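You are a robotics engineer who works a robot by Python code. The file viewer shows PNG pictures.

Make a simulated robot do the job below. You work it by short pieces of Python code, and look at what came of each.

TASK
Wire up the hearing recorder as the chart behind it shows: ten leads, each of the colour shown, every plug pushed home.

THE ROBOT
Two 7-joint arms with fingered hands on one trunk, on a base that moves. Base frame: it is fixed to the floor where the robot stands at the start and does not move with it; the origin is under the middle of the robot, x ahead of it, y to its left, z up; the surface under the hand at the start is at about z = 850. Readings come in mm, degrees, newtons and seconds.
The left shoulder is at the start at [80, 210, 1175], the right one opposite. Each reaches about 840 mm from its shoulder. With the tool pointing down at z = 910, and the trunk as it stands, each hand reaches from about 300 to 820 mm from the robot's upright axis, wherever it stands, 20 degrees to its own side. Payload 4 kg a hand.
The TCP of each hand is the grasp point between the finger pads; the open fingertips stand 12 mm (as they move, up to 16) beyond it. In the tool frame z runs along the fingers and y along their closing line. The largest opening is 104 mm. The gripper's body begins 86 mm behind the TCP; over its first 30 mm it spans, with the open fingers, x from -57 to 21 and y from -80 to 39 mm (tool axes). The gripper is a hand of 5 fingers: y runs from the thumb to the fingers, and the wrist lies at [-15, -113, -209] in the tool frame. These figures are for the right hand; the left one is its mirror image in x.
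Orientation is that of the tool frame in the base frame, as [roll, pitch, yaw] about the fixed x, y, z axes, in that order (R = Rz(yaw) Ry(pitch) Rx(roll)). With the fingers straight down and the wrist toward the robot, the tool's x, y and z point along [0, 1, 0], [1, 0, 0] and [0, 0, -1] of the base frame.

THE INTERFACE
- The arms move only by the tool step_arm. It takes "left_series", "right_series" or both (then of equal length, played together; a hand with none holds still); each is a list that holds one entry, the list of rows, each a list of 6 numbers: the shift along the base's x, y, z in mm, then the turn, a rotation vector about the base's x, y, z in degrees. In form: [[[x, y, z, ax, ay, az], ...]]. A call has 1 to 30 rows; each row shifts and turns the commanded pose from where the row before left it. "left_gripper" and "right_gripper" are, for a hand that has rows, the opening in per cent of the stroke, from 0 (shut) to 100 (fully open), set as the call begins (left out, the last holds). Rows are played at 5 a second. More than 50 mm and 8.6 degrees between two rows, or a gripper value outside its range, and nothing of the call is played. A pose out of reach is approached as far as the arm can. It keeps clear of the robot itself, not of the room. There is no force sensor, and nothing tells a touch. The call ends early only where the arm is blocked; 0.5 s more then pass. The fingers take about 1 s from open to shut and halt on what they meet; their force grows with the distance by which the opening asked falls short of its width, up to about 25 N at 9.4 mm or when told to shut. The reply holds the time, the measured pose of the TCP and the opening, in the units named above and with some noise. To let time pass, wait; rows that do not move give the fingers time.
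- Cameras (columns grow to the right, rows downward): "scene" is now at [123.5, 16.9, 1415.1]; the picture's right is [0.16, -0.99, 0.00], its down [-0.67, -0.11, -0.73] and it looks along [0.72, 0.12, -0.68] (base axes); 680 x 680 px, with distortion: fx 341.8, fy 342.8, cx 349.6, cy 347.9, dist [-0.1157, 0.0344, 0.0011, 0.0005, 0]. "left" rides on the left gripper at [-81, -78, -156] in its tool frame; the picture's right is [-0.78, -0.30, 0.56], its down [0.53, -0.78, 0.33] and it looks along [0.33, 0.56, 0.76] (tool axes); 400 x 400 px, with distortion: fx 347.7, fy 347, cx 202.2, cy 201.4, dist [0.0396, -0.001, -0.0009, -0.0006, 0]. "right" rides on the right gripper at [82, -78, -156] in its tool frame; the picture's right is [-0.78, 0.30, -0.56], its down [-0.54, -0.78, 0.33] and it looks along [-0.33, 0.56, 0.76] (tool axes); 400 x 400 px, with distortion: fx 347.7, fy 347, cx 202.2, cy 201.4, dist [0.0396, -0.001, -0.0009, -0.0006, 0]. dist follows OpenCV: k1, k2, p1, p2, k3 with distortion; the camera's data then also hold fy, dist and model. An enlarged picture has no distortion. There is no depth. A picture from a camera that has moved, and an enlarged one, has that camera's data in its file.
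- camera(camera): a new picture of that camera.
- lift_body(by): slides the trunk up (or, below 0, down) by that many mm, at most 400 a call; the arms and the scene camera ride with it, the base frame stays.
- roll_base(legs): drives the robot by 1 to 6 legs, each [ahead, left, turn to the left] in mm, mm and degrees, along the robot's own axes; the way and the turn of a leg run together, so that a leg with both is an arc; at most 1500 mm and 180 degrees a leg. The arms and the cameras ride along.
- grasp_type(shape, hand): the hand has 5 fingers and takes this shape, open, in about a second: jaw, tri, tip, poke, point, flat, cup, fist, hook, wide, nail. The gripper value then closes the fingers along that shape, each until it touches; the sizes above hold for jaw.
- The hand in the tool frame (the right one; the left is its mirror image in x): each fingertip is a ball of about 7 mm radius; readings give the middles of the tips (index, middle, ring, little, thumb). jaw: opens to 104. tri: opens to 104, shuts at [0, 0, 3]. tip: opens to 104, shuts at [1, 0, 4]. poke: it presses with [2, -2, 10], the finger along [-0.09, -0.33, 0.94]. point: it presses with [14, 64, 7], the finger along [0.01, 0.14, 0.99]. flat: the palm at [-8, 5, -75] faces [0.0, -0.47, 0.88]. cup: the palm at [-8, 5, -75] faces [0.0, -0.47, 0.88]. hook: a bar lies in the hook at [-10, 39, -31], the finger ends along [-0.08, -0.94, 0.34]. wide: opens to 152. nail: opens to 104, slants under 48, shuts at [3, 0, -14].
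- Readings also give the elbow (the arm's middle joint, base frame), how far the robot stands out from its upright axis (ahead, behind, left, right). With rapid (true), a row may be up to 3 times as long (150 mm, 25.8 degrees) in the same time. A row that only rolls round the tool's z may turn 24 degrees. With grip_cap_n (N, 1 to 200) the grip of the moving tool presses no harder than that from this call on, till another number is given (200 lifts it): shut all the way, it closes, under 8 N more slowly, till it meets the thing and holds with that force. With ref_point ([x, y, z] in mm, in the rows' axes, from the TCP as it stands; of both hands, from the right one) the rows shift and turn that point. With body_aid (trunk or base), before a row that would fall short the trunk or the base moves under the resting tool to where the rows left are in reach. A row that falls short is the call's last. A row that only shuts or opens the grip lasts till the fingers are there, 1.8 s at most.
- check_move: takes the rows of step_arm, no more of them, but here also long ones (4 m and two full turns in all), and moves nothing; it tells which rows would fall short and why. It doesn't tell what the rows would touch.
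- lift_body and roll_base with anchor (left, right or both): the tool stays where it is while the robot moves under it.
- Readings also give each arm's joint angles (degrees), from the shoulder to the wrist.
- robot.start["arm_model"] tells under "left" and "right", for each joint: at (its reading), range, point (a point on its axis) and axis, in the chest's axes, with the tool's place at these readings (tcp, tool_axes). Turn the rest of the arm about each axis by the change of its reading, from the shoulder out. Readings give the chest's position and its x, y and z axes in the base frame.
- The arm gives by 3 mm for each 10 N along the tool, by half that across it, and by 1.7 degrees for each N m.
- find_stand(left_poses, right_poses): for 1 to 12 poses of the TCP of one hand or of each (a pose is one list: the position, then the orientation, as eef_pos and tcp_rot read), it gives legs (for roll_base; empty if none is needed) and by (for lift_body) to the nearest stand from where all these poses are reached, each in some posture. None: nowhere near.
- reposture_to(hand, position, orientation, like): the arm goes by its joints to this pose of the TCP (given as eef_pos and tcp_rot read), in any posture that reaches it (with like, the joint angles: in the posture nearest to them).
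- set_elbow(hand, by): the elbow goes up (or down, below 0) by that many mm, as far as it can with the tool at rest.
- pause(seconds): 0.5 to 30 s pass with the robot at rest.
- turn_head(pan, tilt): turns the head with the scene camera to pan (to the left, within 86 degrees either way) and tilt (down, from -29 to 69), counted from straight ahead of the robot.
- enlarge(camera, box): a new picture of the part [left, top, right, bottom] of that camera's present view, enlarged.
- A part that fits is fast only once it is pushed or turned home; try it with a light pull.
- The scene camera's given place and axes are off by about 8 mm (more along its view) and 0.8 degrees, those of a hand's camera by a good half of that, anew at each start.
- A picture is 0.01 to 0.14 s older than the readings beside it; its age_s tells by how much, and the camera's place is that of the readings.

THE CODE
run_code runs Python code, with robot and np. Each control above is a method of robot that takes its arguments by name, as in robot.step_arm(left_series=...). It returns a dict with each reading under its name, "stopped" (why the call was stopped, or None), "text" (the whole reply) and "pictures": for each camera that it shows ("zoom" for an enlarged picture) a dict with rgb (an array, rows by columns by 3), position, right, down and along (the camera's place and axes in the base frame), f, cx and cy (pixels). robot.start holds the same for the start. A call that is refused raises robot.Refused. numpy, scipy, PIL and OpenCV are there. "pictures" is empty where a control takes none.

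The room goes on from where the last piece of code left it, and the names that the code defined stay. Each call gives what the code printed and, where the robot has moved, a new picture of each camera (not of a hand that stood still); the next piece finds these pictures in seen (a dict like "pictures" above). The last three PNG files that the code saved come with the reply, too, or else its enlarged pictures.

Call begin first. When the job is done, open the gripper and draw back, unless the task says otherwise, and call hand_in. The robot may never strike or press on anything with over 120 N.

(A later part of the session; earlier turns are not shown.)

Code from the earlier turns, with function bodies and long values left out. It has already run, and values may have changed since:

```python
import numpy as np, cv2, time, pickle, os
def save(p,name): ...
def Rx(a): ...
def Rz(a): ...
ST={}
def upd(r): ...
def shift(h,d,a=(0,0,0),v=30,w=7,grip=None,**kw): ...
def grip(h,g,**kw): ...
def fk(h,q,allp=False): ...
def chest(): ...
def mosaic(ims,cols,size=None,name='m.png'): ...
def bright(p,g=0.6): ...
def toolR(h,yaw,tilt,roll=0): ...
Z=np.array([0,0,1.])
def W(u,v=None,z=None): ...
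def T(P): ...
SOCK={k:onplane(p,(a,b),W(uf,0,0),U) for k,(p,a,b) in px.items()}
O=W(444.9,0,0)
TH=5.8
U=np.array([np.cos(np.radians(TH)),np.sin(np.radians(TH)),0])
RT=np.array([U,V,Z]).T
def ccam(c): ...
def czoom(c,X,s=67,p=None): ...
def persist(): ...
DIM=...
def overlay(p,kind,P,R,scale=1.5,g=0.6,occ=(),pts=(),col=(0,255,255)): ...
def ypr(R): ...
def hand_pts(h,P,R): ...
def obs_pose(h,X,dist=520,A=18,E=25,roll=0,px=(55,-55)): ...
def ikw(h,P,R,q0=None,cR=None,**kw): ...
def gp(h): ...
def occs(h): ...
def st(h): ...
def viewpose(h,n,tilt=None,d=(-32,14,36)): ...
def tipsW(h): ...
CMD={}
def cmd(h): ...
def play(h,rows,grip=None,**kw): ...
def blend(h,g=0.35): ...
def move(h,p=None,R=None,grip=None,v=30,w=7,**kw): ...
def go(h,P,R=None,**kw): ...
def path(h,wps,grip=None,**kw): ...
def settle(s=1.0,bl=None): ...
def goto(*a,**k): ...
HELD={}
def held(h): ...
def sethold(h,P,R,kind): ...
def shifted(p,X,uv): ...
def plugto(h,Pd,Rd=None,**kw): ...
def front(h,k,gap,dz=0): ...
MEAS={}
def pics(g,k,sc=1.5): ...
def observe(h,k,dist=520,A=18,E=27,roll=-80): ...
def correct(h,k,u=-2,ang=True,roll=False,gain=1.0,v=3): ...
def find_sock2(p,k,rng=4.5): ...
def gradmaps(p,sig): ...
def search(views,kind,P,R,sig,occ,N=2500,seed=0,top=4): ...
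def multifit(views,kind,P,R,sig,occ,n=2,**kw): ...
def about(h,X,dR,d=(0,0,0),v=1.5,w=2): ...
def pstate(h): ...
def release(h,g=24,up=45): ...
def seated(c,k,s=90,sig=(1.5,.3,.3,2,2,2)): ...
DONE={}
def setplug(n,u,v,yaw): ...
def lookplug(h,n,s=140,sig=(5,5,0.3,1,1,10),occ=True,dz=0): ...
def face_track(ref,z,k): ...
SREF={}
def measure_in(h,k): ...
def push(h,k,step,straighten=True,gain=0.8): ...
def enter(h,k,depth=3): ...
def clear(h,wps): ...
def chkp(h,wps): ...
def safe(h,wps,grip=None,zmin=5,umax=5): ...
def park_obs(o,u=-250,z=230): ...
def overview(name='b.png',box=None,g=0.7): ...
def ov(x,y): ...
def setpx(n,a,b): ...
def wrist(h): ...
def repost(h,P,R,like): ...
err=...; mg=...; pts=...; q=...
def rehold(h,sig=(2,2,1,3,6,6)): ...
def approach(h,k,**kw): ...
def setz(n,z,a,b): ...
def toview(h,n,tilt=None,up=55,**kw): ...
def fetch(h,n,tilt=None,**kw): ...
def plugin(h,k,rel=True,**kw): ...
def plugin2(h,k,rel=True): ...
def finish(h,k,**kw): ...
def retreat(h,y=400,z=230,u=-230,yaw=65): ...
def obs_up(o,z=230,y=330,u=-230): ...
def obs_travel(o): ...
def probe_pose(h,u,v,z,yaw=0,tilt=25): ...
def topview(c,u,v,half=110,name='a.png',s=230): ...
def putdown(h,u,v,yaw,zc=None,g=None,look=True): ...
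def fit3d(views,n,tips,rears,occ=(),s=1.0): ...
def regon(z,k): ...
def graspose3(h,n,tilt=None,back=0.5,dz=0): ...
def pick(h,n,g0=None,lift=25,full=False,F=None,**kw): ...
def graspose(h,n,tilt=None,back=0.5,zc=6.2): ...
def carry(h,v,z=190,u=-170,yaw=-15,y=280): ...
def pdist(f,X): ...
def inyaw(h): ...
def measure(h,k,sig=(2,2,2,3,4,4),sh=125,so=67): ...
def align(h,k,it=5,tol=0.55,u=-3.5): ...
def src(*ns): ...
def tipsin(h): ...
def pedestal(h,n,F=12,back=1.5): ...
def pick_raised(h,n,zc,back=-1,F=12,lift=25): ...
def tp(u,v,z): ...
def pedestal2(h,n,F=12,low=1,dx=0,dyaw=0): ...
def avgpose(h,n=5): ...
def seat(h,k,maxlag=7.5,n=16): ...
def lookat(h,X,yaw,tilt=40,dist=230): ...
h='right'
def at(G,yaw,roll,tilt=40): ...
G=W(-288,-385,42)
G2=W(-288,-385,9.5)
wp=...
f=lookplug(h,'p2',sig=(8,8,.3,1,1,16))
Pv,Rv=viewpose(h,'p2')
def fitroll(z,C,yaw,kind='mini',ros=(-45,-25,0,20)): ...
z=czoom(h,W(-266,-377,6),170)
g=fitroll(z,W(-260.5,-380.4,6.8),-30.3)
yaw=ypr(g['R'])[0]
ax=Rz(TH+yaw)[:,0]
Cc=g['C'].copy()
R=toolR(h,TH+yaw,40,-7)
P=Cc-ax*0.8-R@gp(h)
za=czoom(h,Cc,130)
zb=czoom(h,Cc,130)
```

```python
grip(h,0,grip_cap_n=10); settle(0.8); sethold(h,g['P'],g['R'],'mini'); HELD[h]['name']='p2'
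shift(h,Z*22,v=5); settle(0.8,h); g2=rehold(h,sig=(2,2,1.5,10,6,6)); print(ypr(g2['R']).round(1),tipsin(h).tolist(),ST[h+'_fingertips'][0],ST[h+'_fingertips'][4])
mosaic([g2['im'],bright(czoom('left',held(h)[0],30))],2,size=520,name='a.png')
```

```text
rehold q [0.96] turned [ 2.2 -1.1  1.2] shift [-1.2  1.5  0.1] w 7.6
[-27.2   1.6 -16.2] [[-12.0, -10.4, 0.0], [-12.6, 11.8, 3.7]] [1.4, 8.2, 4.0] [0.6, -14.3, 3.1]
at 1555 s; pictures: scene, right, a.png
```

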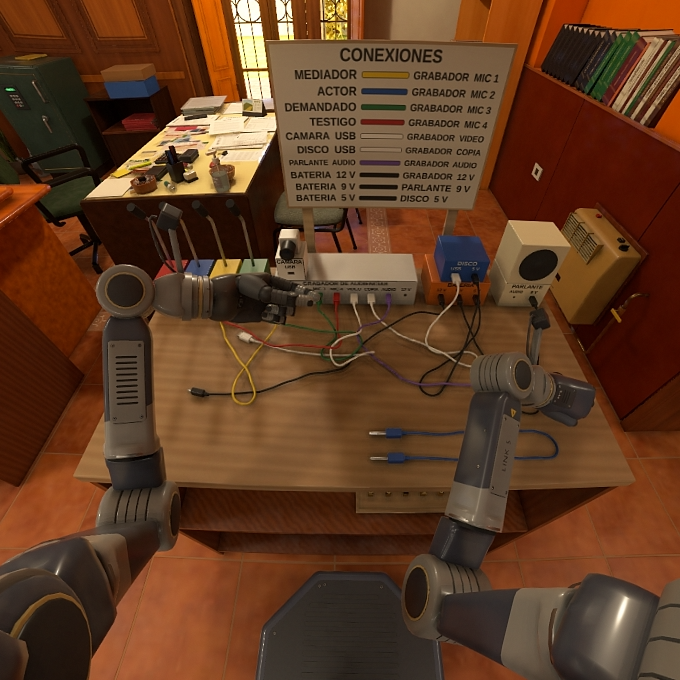

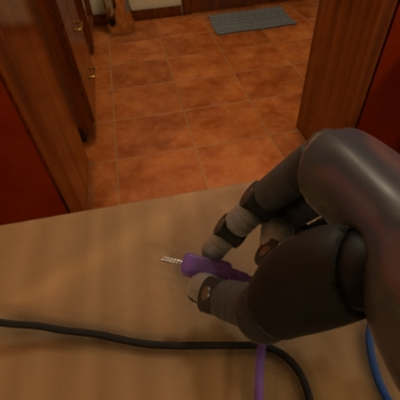

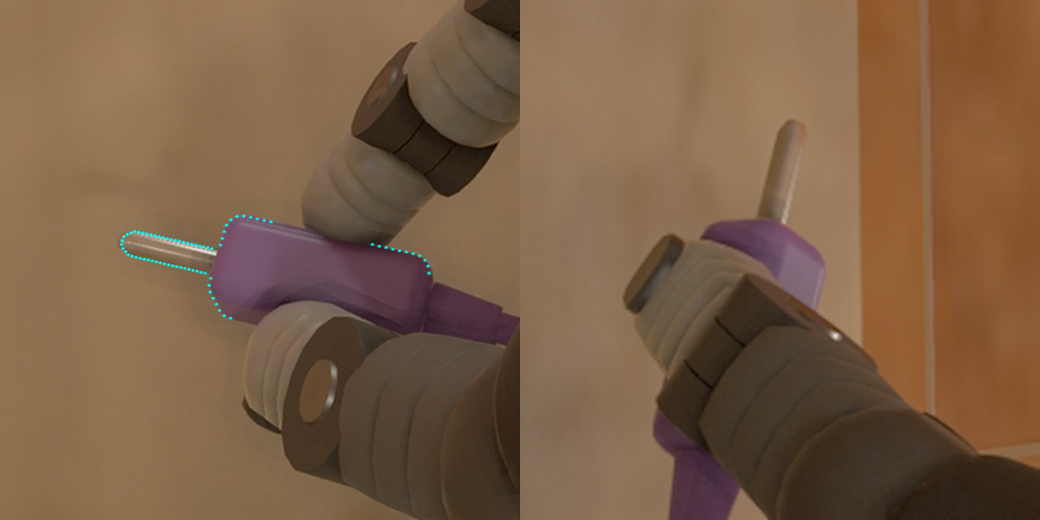

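```python
k='PA'; Rd=RT@Rx(-14)
P1,R1=plugto(h,W(-170,-372,60),Rz(TH-15)@Rx(-14)); safe(h,[(P1,R1,10,4)]); settle(0.6,h); st(h); g2=rehold(h)
P,R=plugto(h,front(h,k,45,20),Rd); P2,_=plugto(h,front(h,k,0),Rd); print(chkp(h,[(P,R),(P2,R)]))
Po,Ro=obs_pose('left',SOCK[k]-15*U,520,18,27,-80); print(T(Po),chkp('left',[(Po,Ro)]))
mosaic([g2['im']],1,name='a.png')
```

```text
right tcp [-184.8 -369.2   64.6] w 7.7 q [-34.  37.  53.  92. -68. -71.  91.] elb [-523.  -83.   74.]
rehold q [0.94] turned [ 0.4 -1.2 -0.1] shift [2.  0.6 0.4] w 7.7
True
[-175.88  -77.04  153.44] True
at 1558 s; pictures: scene, right, a.png
```

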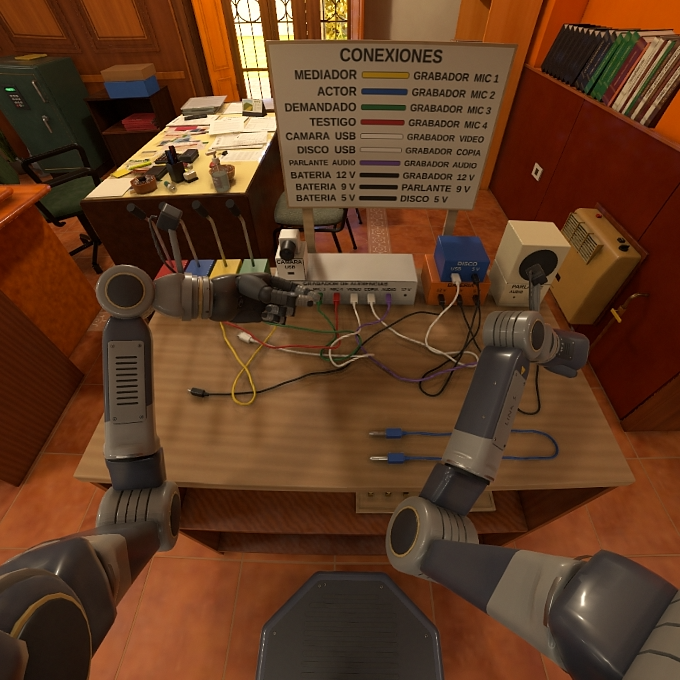

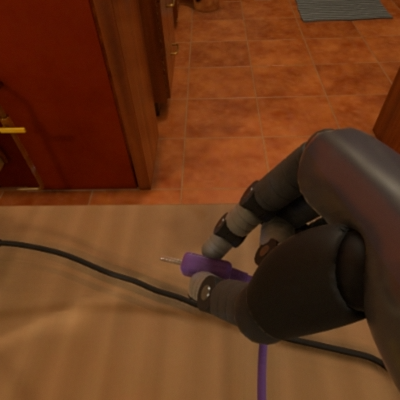

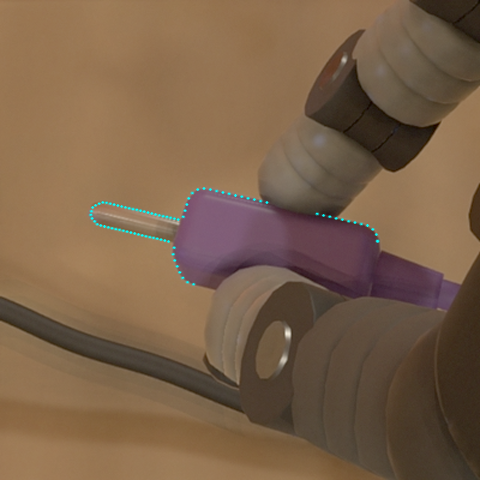

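```python
observe(h,k,E=32)
P,R=plugto(h,front(h,k,45,20),Rd); safe(h,[(P,R,10,4)]); settle(0.6,h); g2=rehold(h); assert g2['q'][0]>0.6
P,R=plugto(h,front(h,k,18),Rd); P2,_=plugto(h,front(h,k,7),Rd); safe(h,[(P,R,8,4),(P2,R,4,4)],umax=12); settle(0.8,h); st(h)
ok=align(h,k); print(ok,tipsin(h).tolist()); mosaic(pics(MEAS[h],k,1.5),2,name='a.png')
```

```text
rehold q [0.9] turned [ 0.4 -3.4 -0.7] shift [0.5 1.2 0.9] w 7.8
right tcp [ -37.1 -370.5   34.4] w 7.8 q [-15.  54.  45.  56. -70. -56.  89.] elb [-437. -116.  132.]
tip [-6.46 -4.23 -0.16] ypr [ -1.7  -1.3 -13.3] q [0.8  0.68] | side 0.97 hold 0.96 [-1.2  1.8] 
tip [-3.81  1.42  0.06] ypr [  0.3  -1.6 -12.2] q [0.82 0.71] | side 0.97 hold 0.95 [-1.1  0.5] 
tip [-3.15  0.59  0.23] ypr [ -0.   -0.6 -11.2] q [0.7  0.69] | side 0.98 hold 0.97 [-1.2  0.7] 
True [[-14.4, -11.2, 0.2], [-14.0, 9.7, 3.7]]
at 1571 s; pictures: scene, right, left, a.png
```

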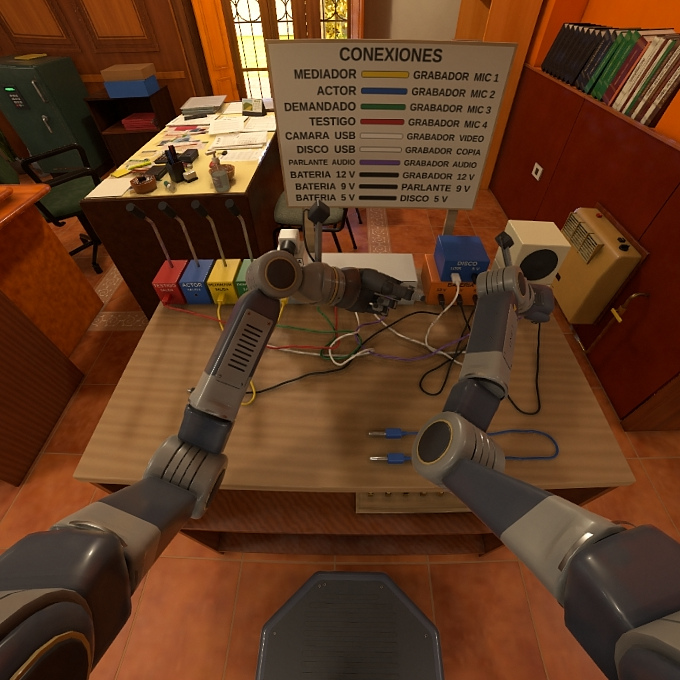

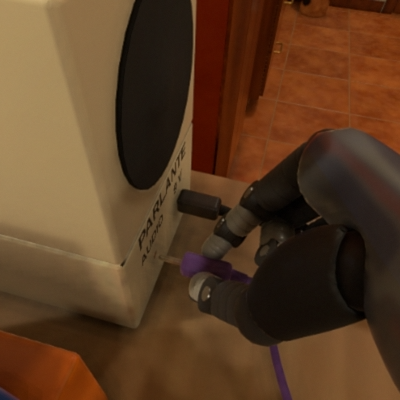

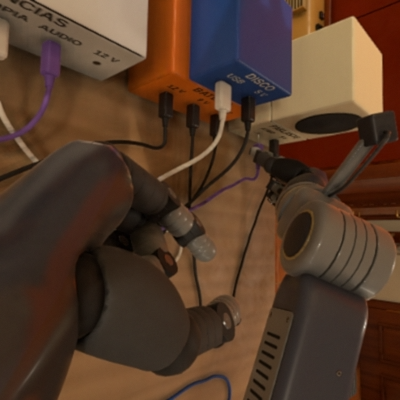

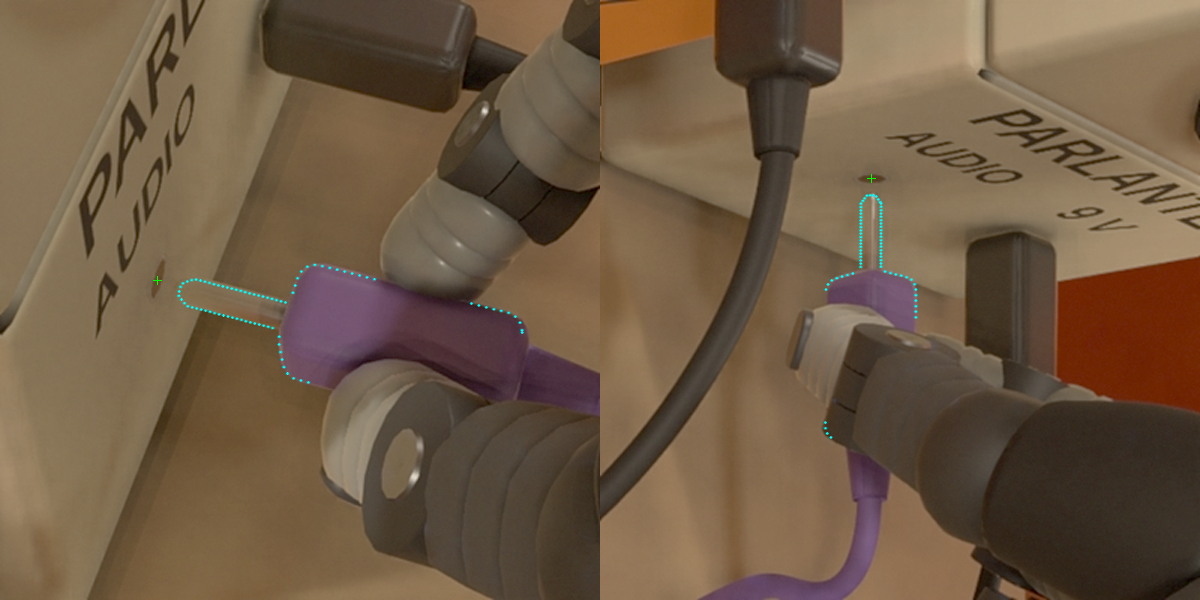

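```python
g=enter(h,k); ims=pics(MEAS[h],k,1.0); ok=g['ok'] and g['gap']<DIM['mini']['Lp']-1.0 and np.hypot(*g['off'])<1.6 and seat(h,k); ims+=pics(MEAS[h],k,1.0)
mosaic(ims,len(ims),name='a.png'); print(ok)
if ok:
    DONE[k]='p2'; release(h,DIM['mini']['W']+9)
    zs=czoom('left',SOCK[k]-12*U+6*Z,67); zs,s=face_track(SREF[k],zs,k); g=multifit([zs],'mini',SOCK[k],RT@Rx(-11),(1.5,.2,.4,6,2,2),[])
    print('after release gap %.2f'%-T(g['P'])[0],ypr(g['R']).round(1),g['q'],'trk %.2f'%s); save(overlay(zs,'mini',g['P'],g['R']),'b.png')
```

```text
gap 11.71 off [-0.2 -0.2] ypr [-1.3 -0.5 -9.8] q [0.78 0.6 ] trk 0.96 lag [ 0.3 -1.3 -0.3] thx 1.5 
 gap 9.79 off [-0.9 -1.5] ypr [-1.4 -5.2 -9.7] q [0.72 0.66] trk 0.97 lag [ 0.2 -1.1  0.2] thx 1.7 
 gap 7.36 off [-0.4 -1.4] ypr [-1.7 -4.4 -9.5] q [0.74 0.77] trk 0.97 lag [0.2 0.7 0.6] thx 1.7 
 gap 6.79 off [-0.4 -1.2] ypr [-0.2 -4.2 -9.9] q [0.75 0.74] trk 0.97 lag [-3.5 -0.1  1. ] thx 0.4 
 gap 4.61 off [-0.  -0.1] ypr [  0.4  -1.4 -10.1] q [0.93 0.67] trk 0.97 lag [-4.5  0.1  1.8] thx -0.1 
 gap 0.23 off [0. 0.] ypr [ -0.2   0.  -10.2] q [1.   0.83] trk 0.98 lag [-4.4  0.3  1.7] thx 2.4 
 gap 0.41 off [ 0. -0.] ypr [  0.2  -0.4 -10. ] q [0.94 0.62] trk 0.97 lag [-5.2  0.   1.6] thx 0.9 
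home
True
after release gap 0.23 [  0.1  -0.4 -10.5] [0.59] trk 0.93
at 1589 s; pictures: scene, right, a.png, b.png
```

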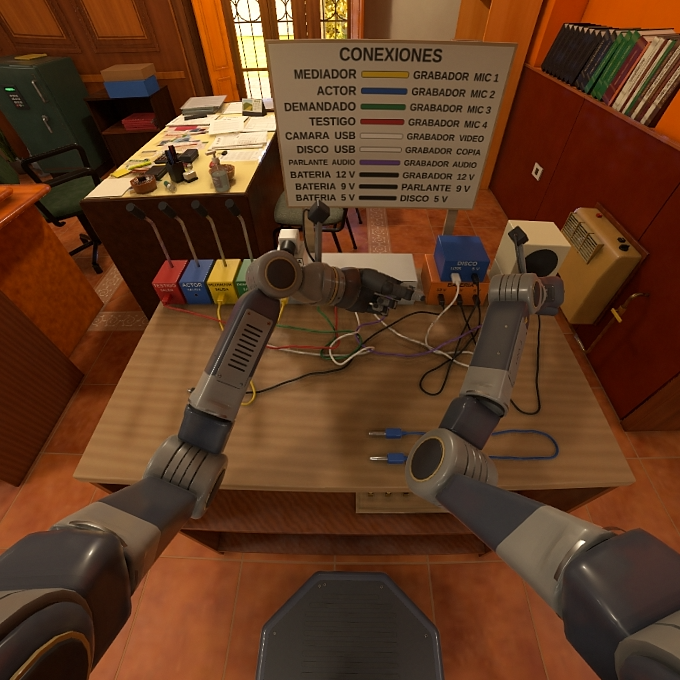

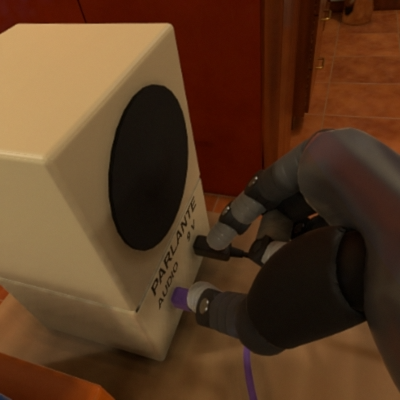

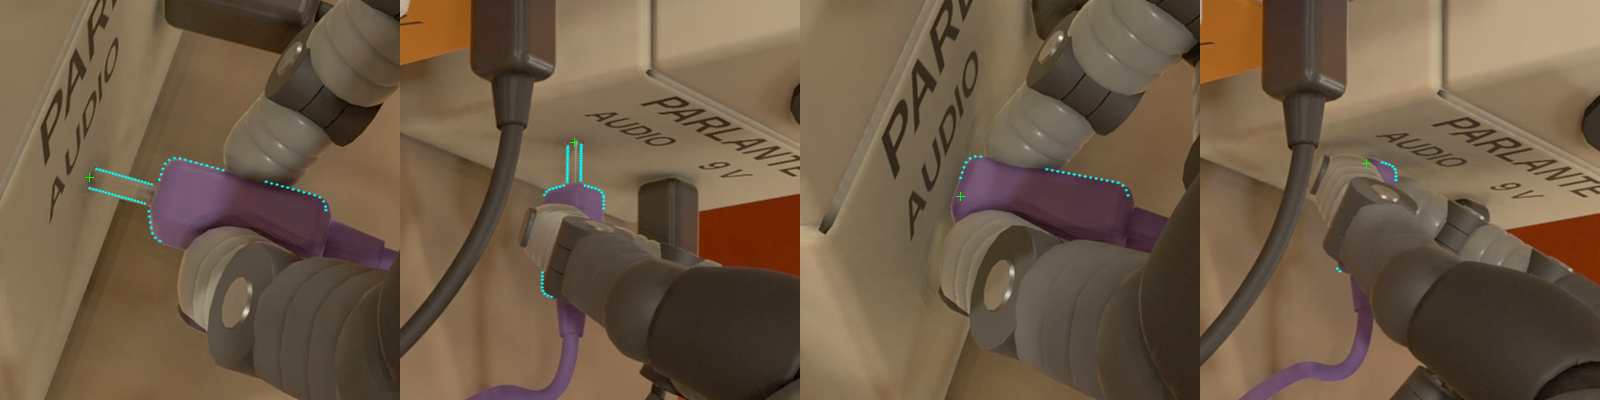

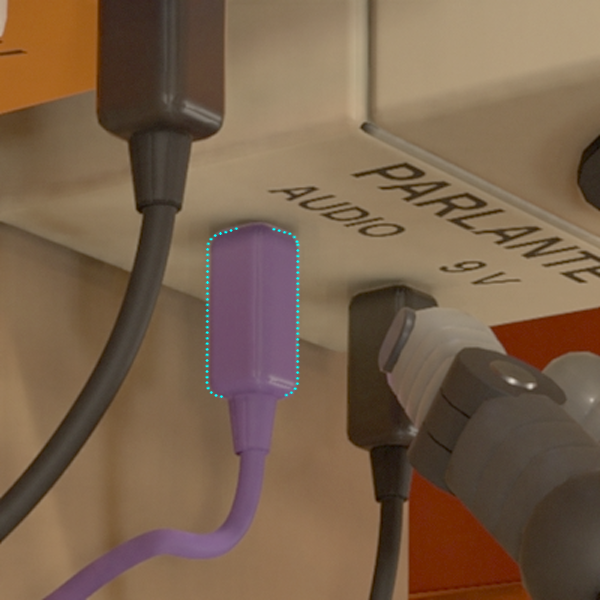

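```python
persist(); P,R=cmd(h); safe(h,[(P+Z*60-U*70,None),(W(-220,-380,220),None)],grip=20); obs_travel('left'); st(h)
retreat('right'); st(h); goto(-738,160); overview('b.png'); topview('scene',-150,20,half=130,name='a.png',s=200)
```

```text
right tcp [-219.  -380.1  217.4] w 23.3 q [-26.  48.  48. 116. -48. -78.  48.] elb [-469.  -83.  112.]
right tcp [-230.3 -383.4  231. ] w 23.3 q [   1.   83.   68.   94.  -30. -116.  -32.] elb [-362. -180.  281.]
base [-736.07  160.33   -0.4 ]
at 1599 s; pictures: scene, right, left, b.png, a.png
```

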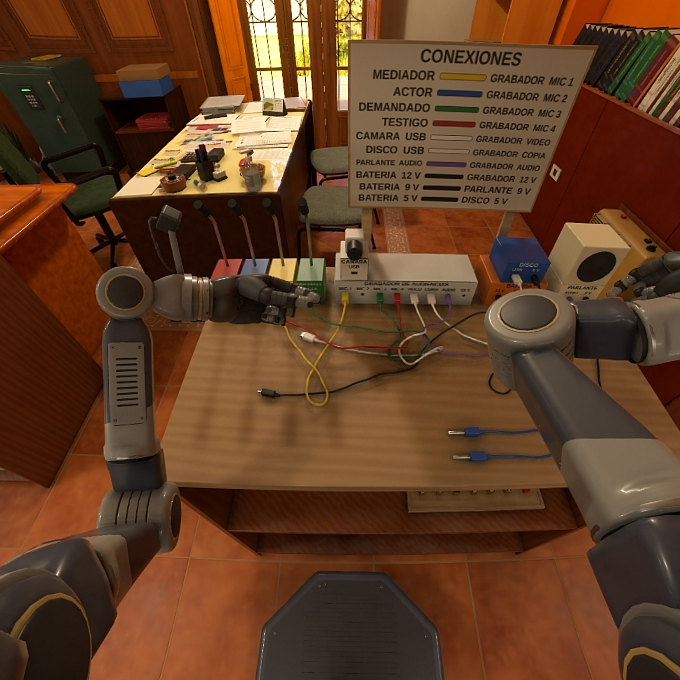

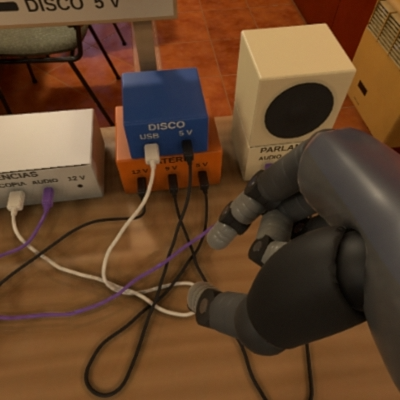

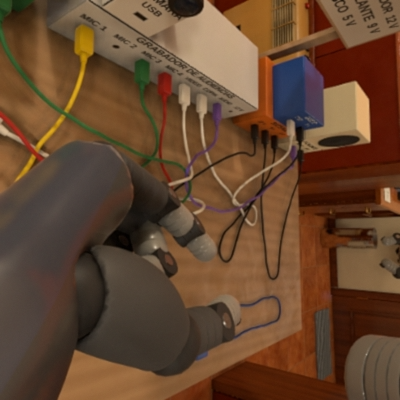

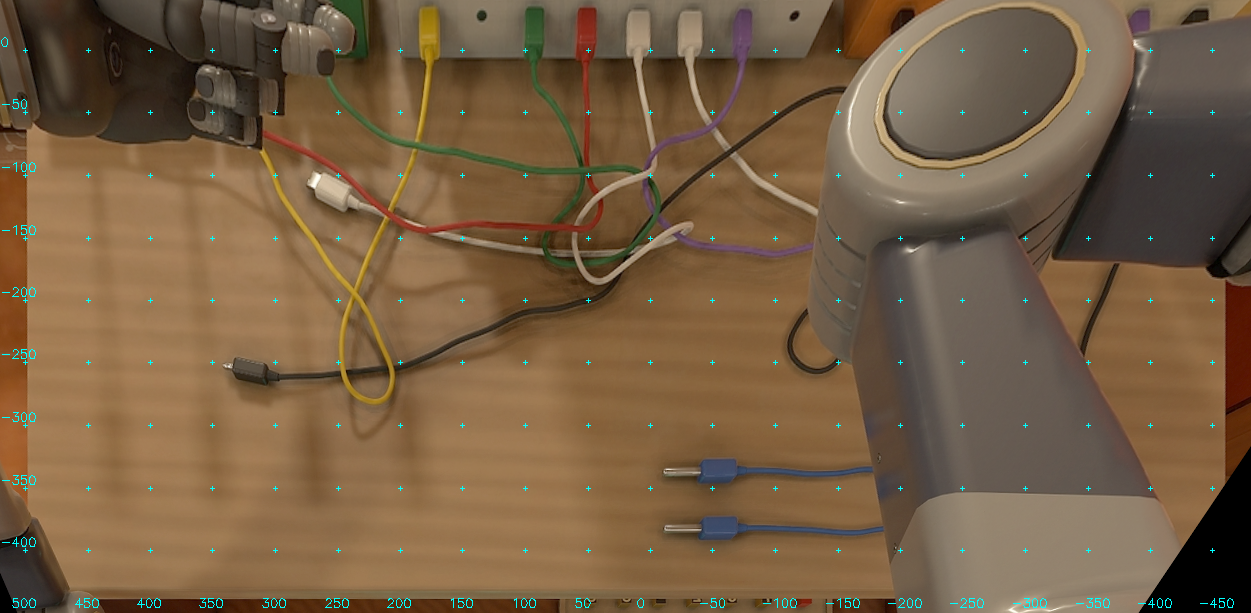

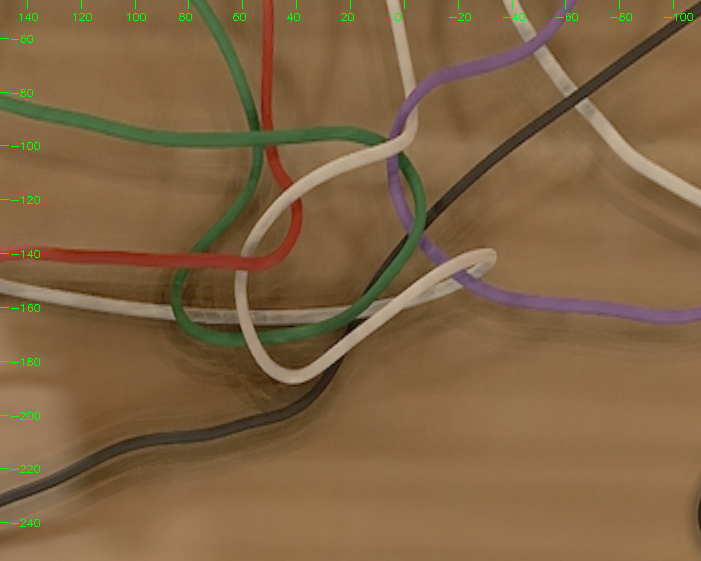

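```python
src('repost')
P,R=cmd(h); Pn=W(-330,160-380,330); Rn=toolR(h,TH+50,35)
safe(h,[(Pn,R)]); st(h)
q,err,mg,pts=ikw(h,Pn,Rn,q0=[55,45,-55,110,45,-85,50]); print(np.round(q),err,mg,T(pts).round())
```

```text
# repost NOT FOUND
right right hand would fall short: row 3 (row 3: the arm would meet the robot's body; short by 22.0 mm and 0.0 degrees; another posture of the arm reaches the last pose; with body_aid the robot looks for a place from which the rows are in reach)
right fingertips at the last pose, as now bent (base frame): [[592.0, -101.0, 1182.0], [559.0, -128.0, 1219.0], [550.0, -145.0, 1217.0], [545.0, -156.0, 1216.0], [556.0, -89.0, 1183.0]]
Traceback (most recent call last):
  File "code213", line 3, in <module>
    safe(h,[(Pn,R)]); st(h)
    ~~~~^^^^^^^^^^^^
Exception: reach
at 1599 s; pictures: scene
```

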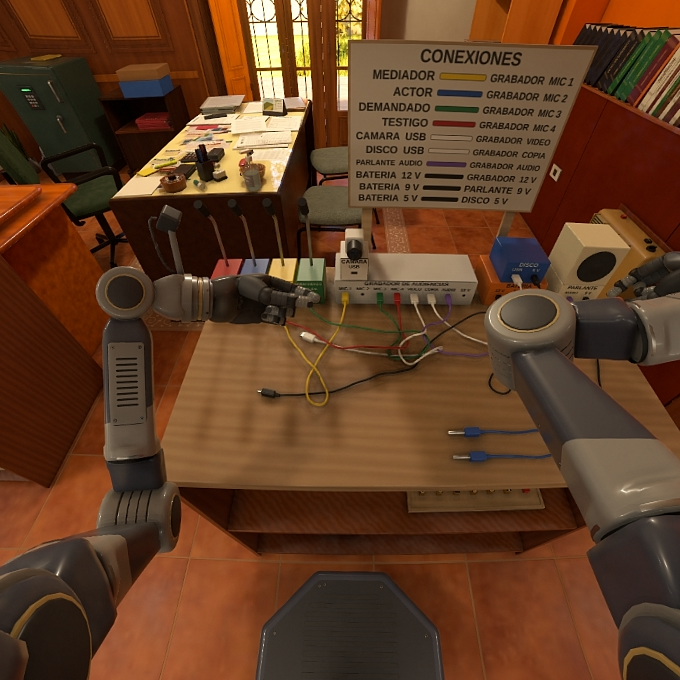

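```python
r=robot.set_elbow(hand=h,by=-150); upd(r); CMD.clear(); st(h)
P,R=cmd(h); q0=np.array(ST['right_joint angles'])
q,err,mg,pts=ikw(h,P,R,q0=[55,45,-55,110,45,-85,50]); print(np.round(q),err,mg)
c,Rc=chest()
for t in np.linspace(0,1,6):
    o=fk(h,q0+t*(np.array(q)-q0),allp=True); 
    if t==0: print(type(o),len(o))
    p,r=o[0],o[1]; Pw=c+Rc@p; hp,rad=hand_pts(h,Pw,Rc@r); tt=T(hp); print(round(t,1),T(Pw).round(),'minz',(tt[:,2]-rad).min().round(),'maxu',(tt[:,0]+rad).max().round(),'elbow',T(c+Rc@np.array(o[2][3])).round())
```

```text
right tcp [-232.1 -242.7  229. ] w 23.3 q [   1.   83.   68.   94.  -30. -115.  -32.] elb [-363.  -38.  277.]
[ 77.  67. -48.  94.  75. -82.  38.] 2.789924877543266e-13 29.525436119662487
<class 'tuple'> 4
0.0 [-235. -245.  230.] minz 214.0 maxu -204.0 elbow [-362.  -42.  276.]
0.2 [-235. -334.  342.] minz 326.0 maxu -219.0 elbow [-374. -123.  253.]
0.4 [-232. -345.  419.] minz 402.0 maxu -216.0 elbow [-411. -199.  233.]
0.6 [-213. -314.  417.] minz 400.0 maxu -197.0 elbow [-468. -260.  217.]
0.8 [-205. -277.  339.] minz 322.0 maxu -186.0 elbow [-539. -302.  203.]
1.0 [-232. -243.  229.] minz 213.0 maxu -200.0 elbow [-616. -321.  193.]
at 1599 s; pictures: scene
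```

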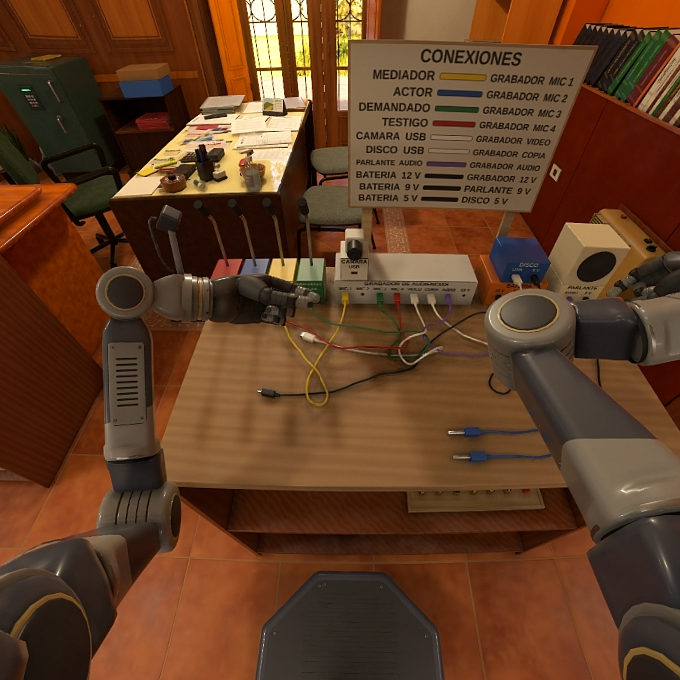

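```python
try:
    r=repost(h,P,R,[70,50,-48,95,60,-85,40])
except Exception as e: print('refused',e)
CMD.clear(); st(h); overview('b.png')
```

```text
right tcp [-231.  -242.   228.7] w 23.3 q [ 86.  78. -62.  94.  87. -69.  39.] elb [-656. -341.  252.]
right tcp [-231.  -242.   228.7] w 23.3 q [ 86.  78. -62.  94.  87. -69.  39.] elb [-656. -341.  252.]
at 1604 s; pictures: scene, b.png
```

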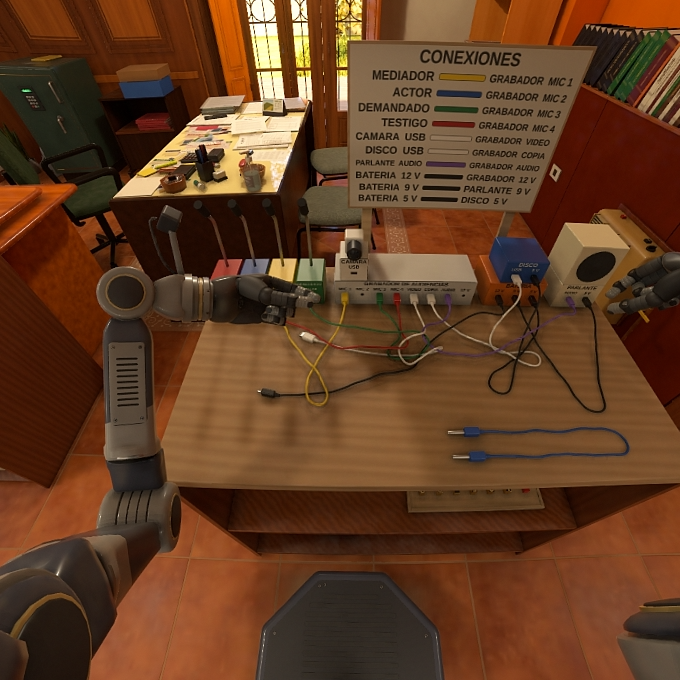

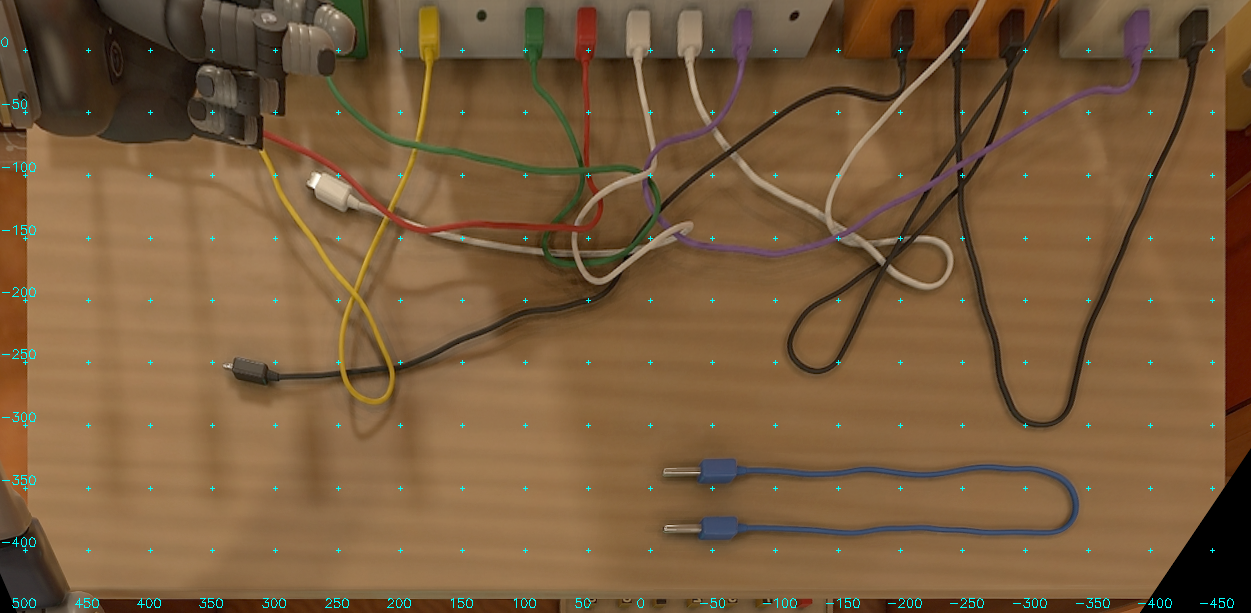

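```python
r=robot.set_elbow(hand=h,by=-120); upd(r); CMD.clear(); st(h)
goto(-738,470); setpx('kl2',(250,371),(224,365))
f=toview(h,'kl2'); ims=[f['im']]
if f['ok']: ims.append(pick(h,'kl2',zc=6.0,F=12))
mosaic(ims,len(ims),name='a.png')
```

```text
right tcp [-231.5 -242.5  228.5] w 23.3 q [  54.   55.  -13.   94.   51. -104.   26.] elb [-527. -242.  132.]
base [-738.98  479.06   -0.5 ]
kl2 [-257.  320.] 77
right tcp [-278.5  288.2   42.8] w 23.4 q [ 43.   1. -24. 118.  34. -76.  16.] elb [-677.  266.   24.]
kl2 C [-257.8  319.6    6.1] ypr [77.6 -0.3  0.2] q [0.87] [136] moved [-1.  -0.4  0. ]
picked: z lag -1.1 w 3.5 ypr [84.7 -3.7  0.2] q [0.81] tips in plug [[-11.8, -12.8, -0.9], [-9.9, 10.5, -1.6]] tool [1.7, 9.6, 4.8] [-0.3, -13.7, 2.9]
at 1620 s; pictures: scene, right, left, a.png
```

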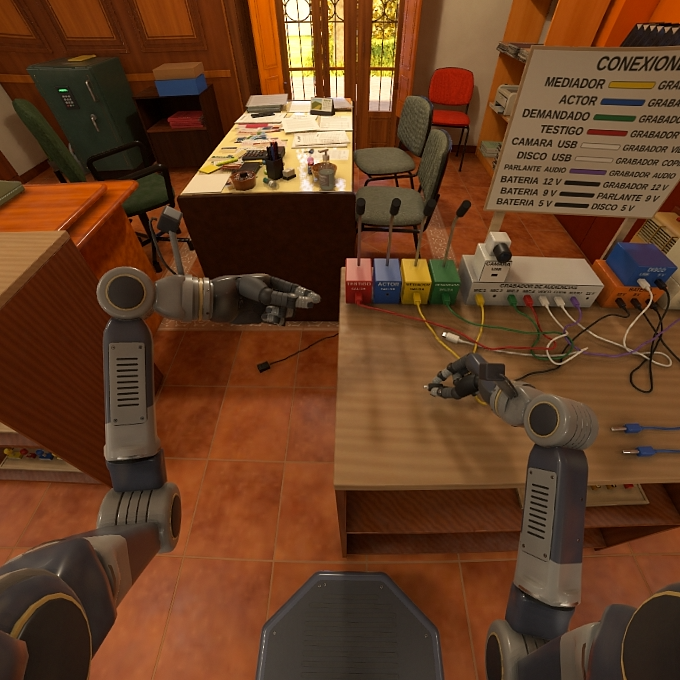

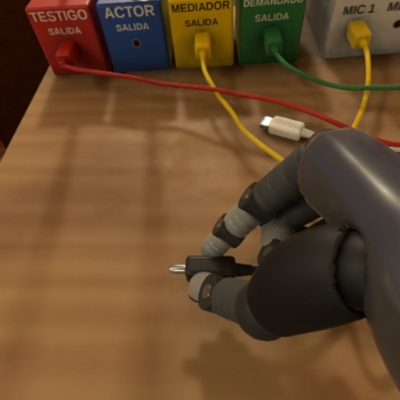

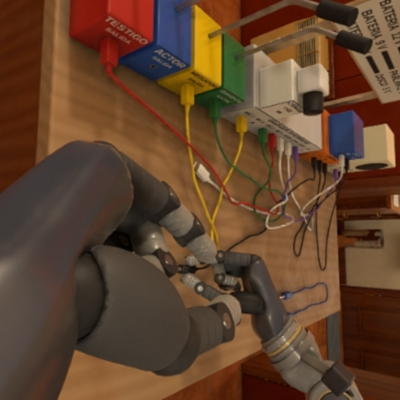

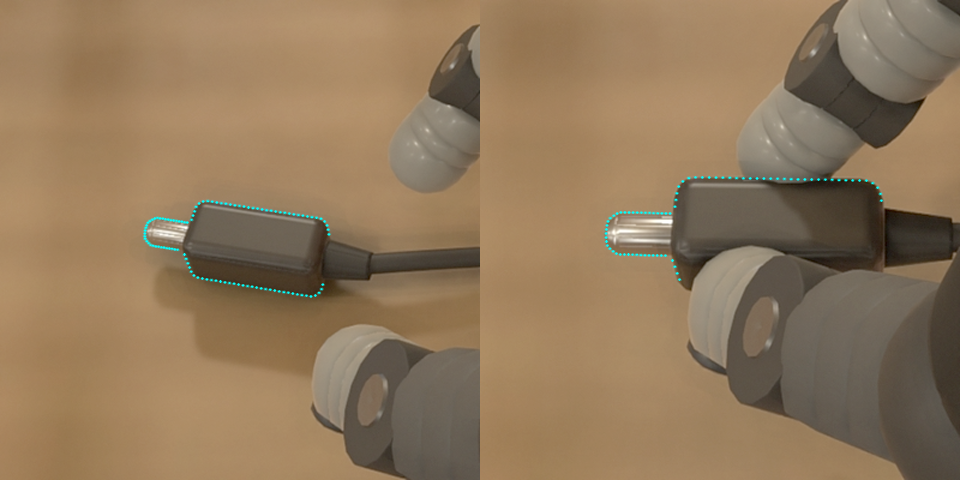

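```python
safe(h,[(W(-330,295,55),toolR(h,TH+85,40),12,5),(W(-365,240,100),toolR(h,TH+88,40),12,5)]); st(h)
r=robot.set_elbow(hand=h,by=50); upd(r); CMD.clear(); st(h)
goto(-738,177); g=rehold(h)
safe(h,[(W(-290,-80,115),toolR(h,TH+65,40),15,6),(W(-190,-103,120),toolR(h,TH+12,40),15,6)]); settle(0.6,h); st(h); g=rehold(h); print(tipsin(h).tolist(),ST[h+'_fingertips'][0],ST[h+'_fingertips'][4]); overview('b.png'); mosaic([g['im']],1,name='a.png')
```

```text
right tcp [-366.5  240.3  100. ] w 3.7 q [  57.   12.  -15.  123.   59. -108.    7.] elb [-637.  221.   26.]
right tcp [-366.5  240.3  100. ] w 3.7 q [106.  35. -77. 123.  76. -82.  18.] elb [-727.  112.   75.]
base [-736.19  173.01   -0.8 ]
rehold q [0.87] turned [-0.   0.5 -1.2] shift [-0.  -0.  -0.2] w 3.7
right tcp [-191.1 -103.6  122.2] w 3.7 q [  41.   38.  -58.  112.  -10. -101.  106.] elb [-538. -170.   83.]
rehold q [0.82] turned [-0.5  0.2 -1. ] shift [ 1.5  2.6 -0.5] w 3.7
[[-12.7, -15.9, -0.6], [-12.4, 7.3, -1.6]] [1.7, 9.6, 4.8] [-1.1, -13.3, 2.9]
at 1633 s; pictures: scene, right, left, b.png, a.png
```

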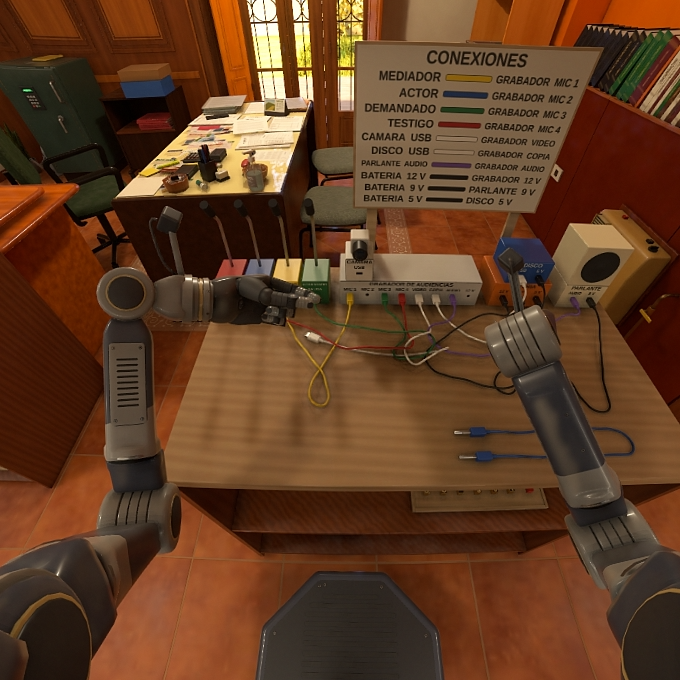

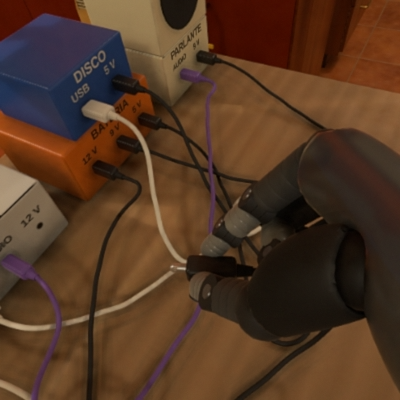

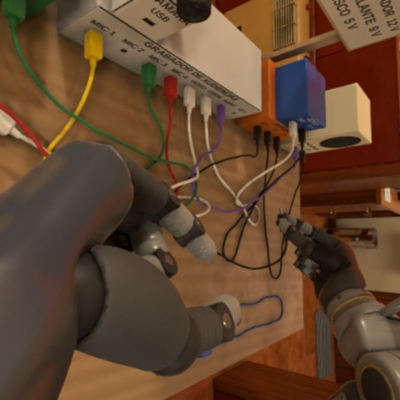

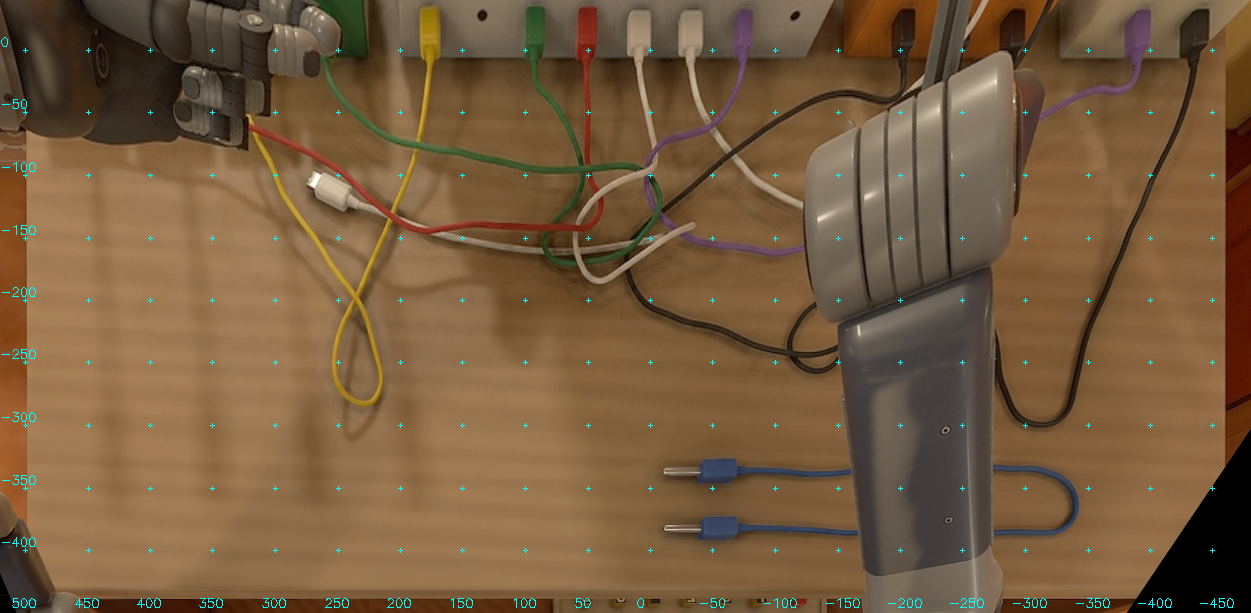

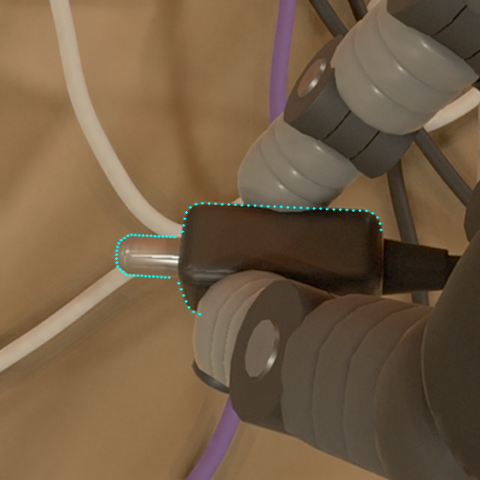

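```python
k='G12'; ok=approach(h,k); print(ok)
if ok: ok=align(h,k); print(ok,tipsin(h).tolist()); mosaic(pics(MEAS[h],k,1.5),2,name='a.png')
```

```text
rehold q [0.95] turned [0.2 0.4 0.2] shift [-0.9 -1.  -0. ] w 3.5
right tcp [ -31.8 -107.9   30.1] w 3.5 q [ 13.  54. -51.  54. -17. -86. 141.] elb [-437. -108.  134.]
True
tip [-7.39 -3.55 -1.59] ypr [ 0.3  3.2 -0.3] q [0.97 0.97] | side 0.97 hold 0.97 [-0.6  1.8] 
tip [-3.81  0.95  0.76] ypr [ 0.4 -0.3 -1.2] q [0.82 0.85] | side 0.96 hold 0.92 [-0.1  1.9] 
tip [-3.24  0.13  0.11] ypr [ 0.3 -0.2 -1.8] q [0.96 0.72] | side 0.96 hold 0.92 [-0.2  0.8] 
True [[-12.2, -12.3, 1.5], [-10.6, 10.5, 2.2]]
at 1644 s; pictures: scene, right, left, a.png
```

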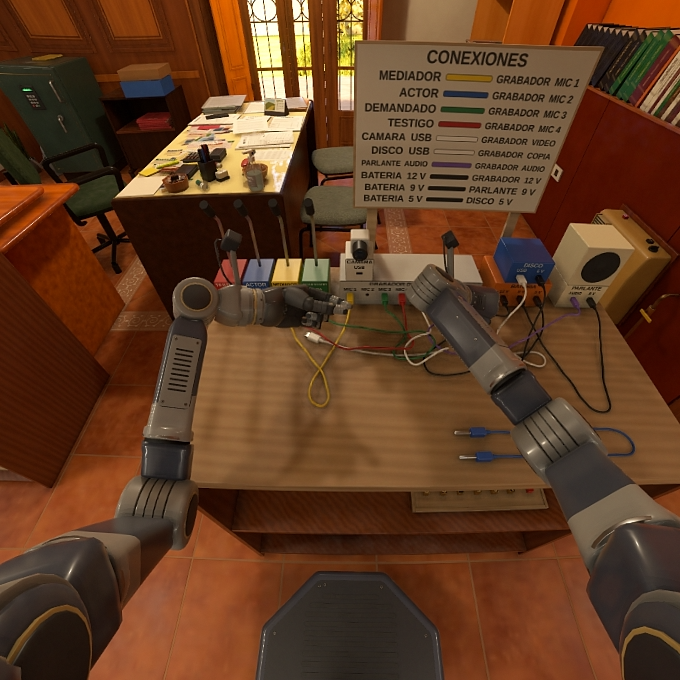

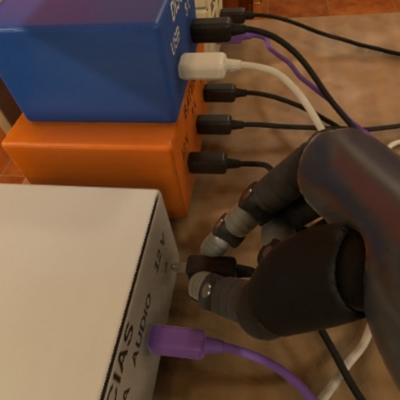

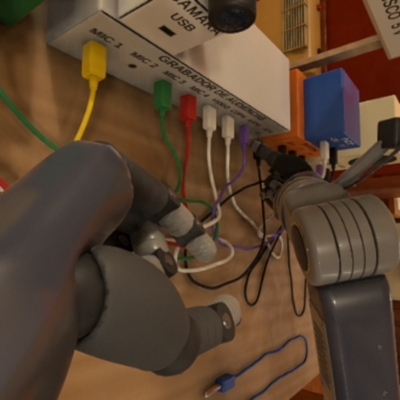

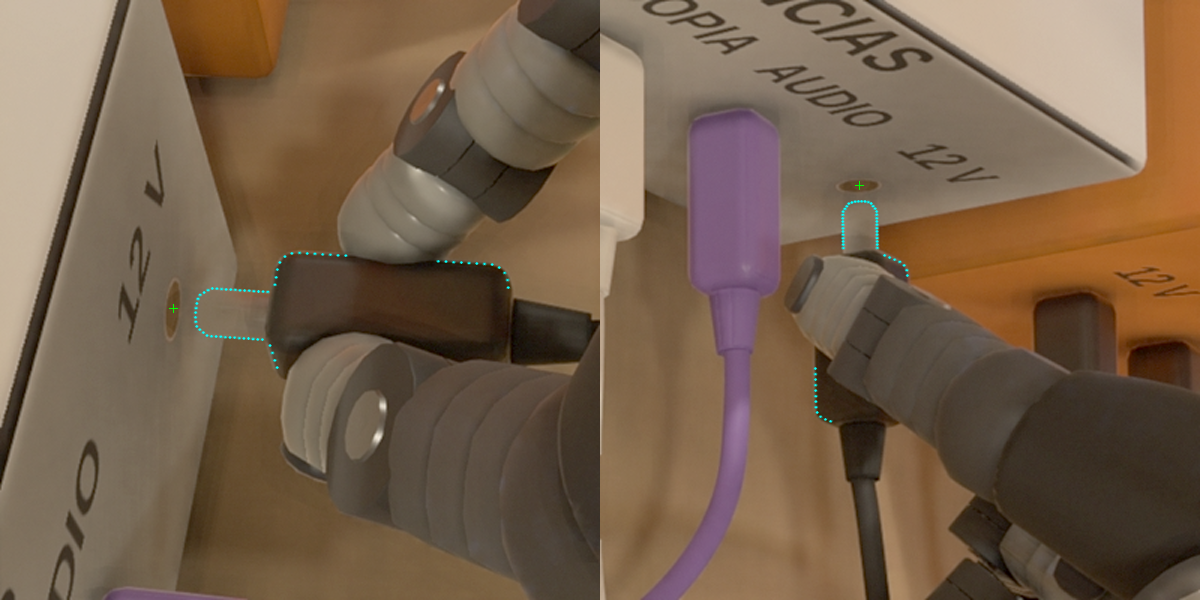

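```python
ok=plugin2(h,k); print(ok)
```

```text
tip [-3.26  0.14  0.16] ypr [ 0.2 -0.2 -2.3] q [0.98 0.71] | side 0.95 hold 0.93 [-0.2  0.8] 
 gap 8.33 off [ 0.1 -0.1] ypr [ 1.   0.2 -3.1] q [0.9  0.67] trk 0.98 lag [-1.9  0.6  0. ] thx -0.2 
False
at 1647 s; pictures: scene, right, a.png
```

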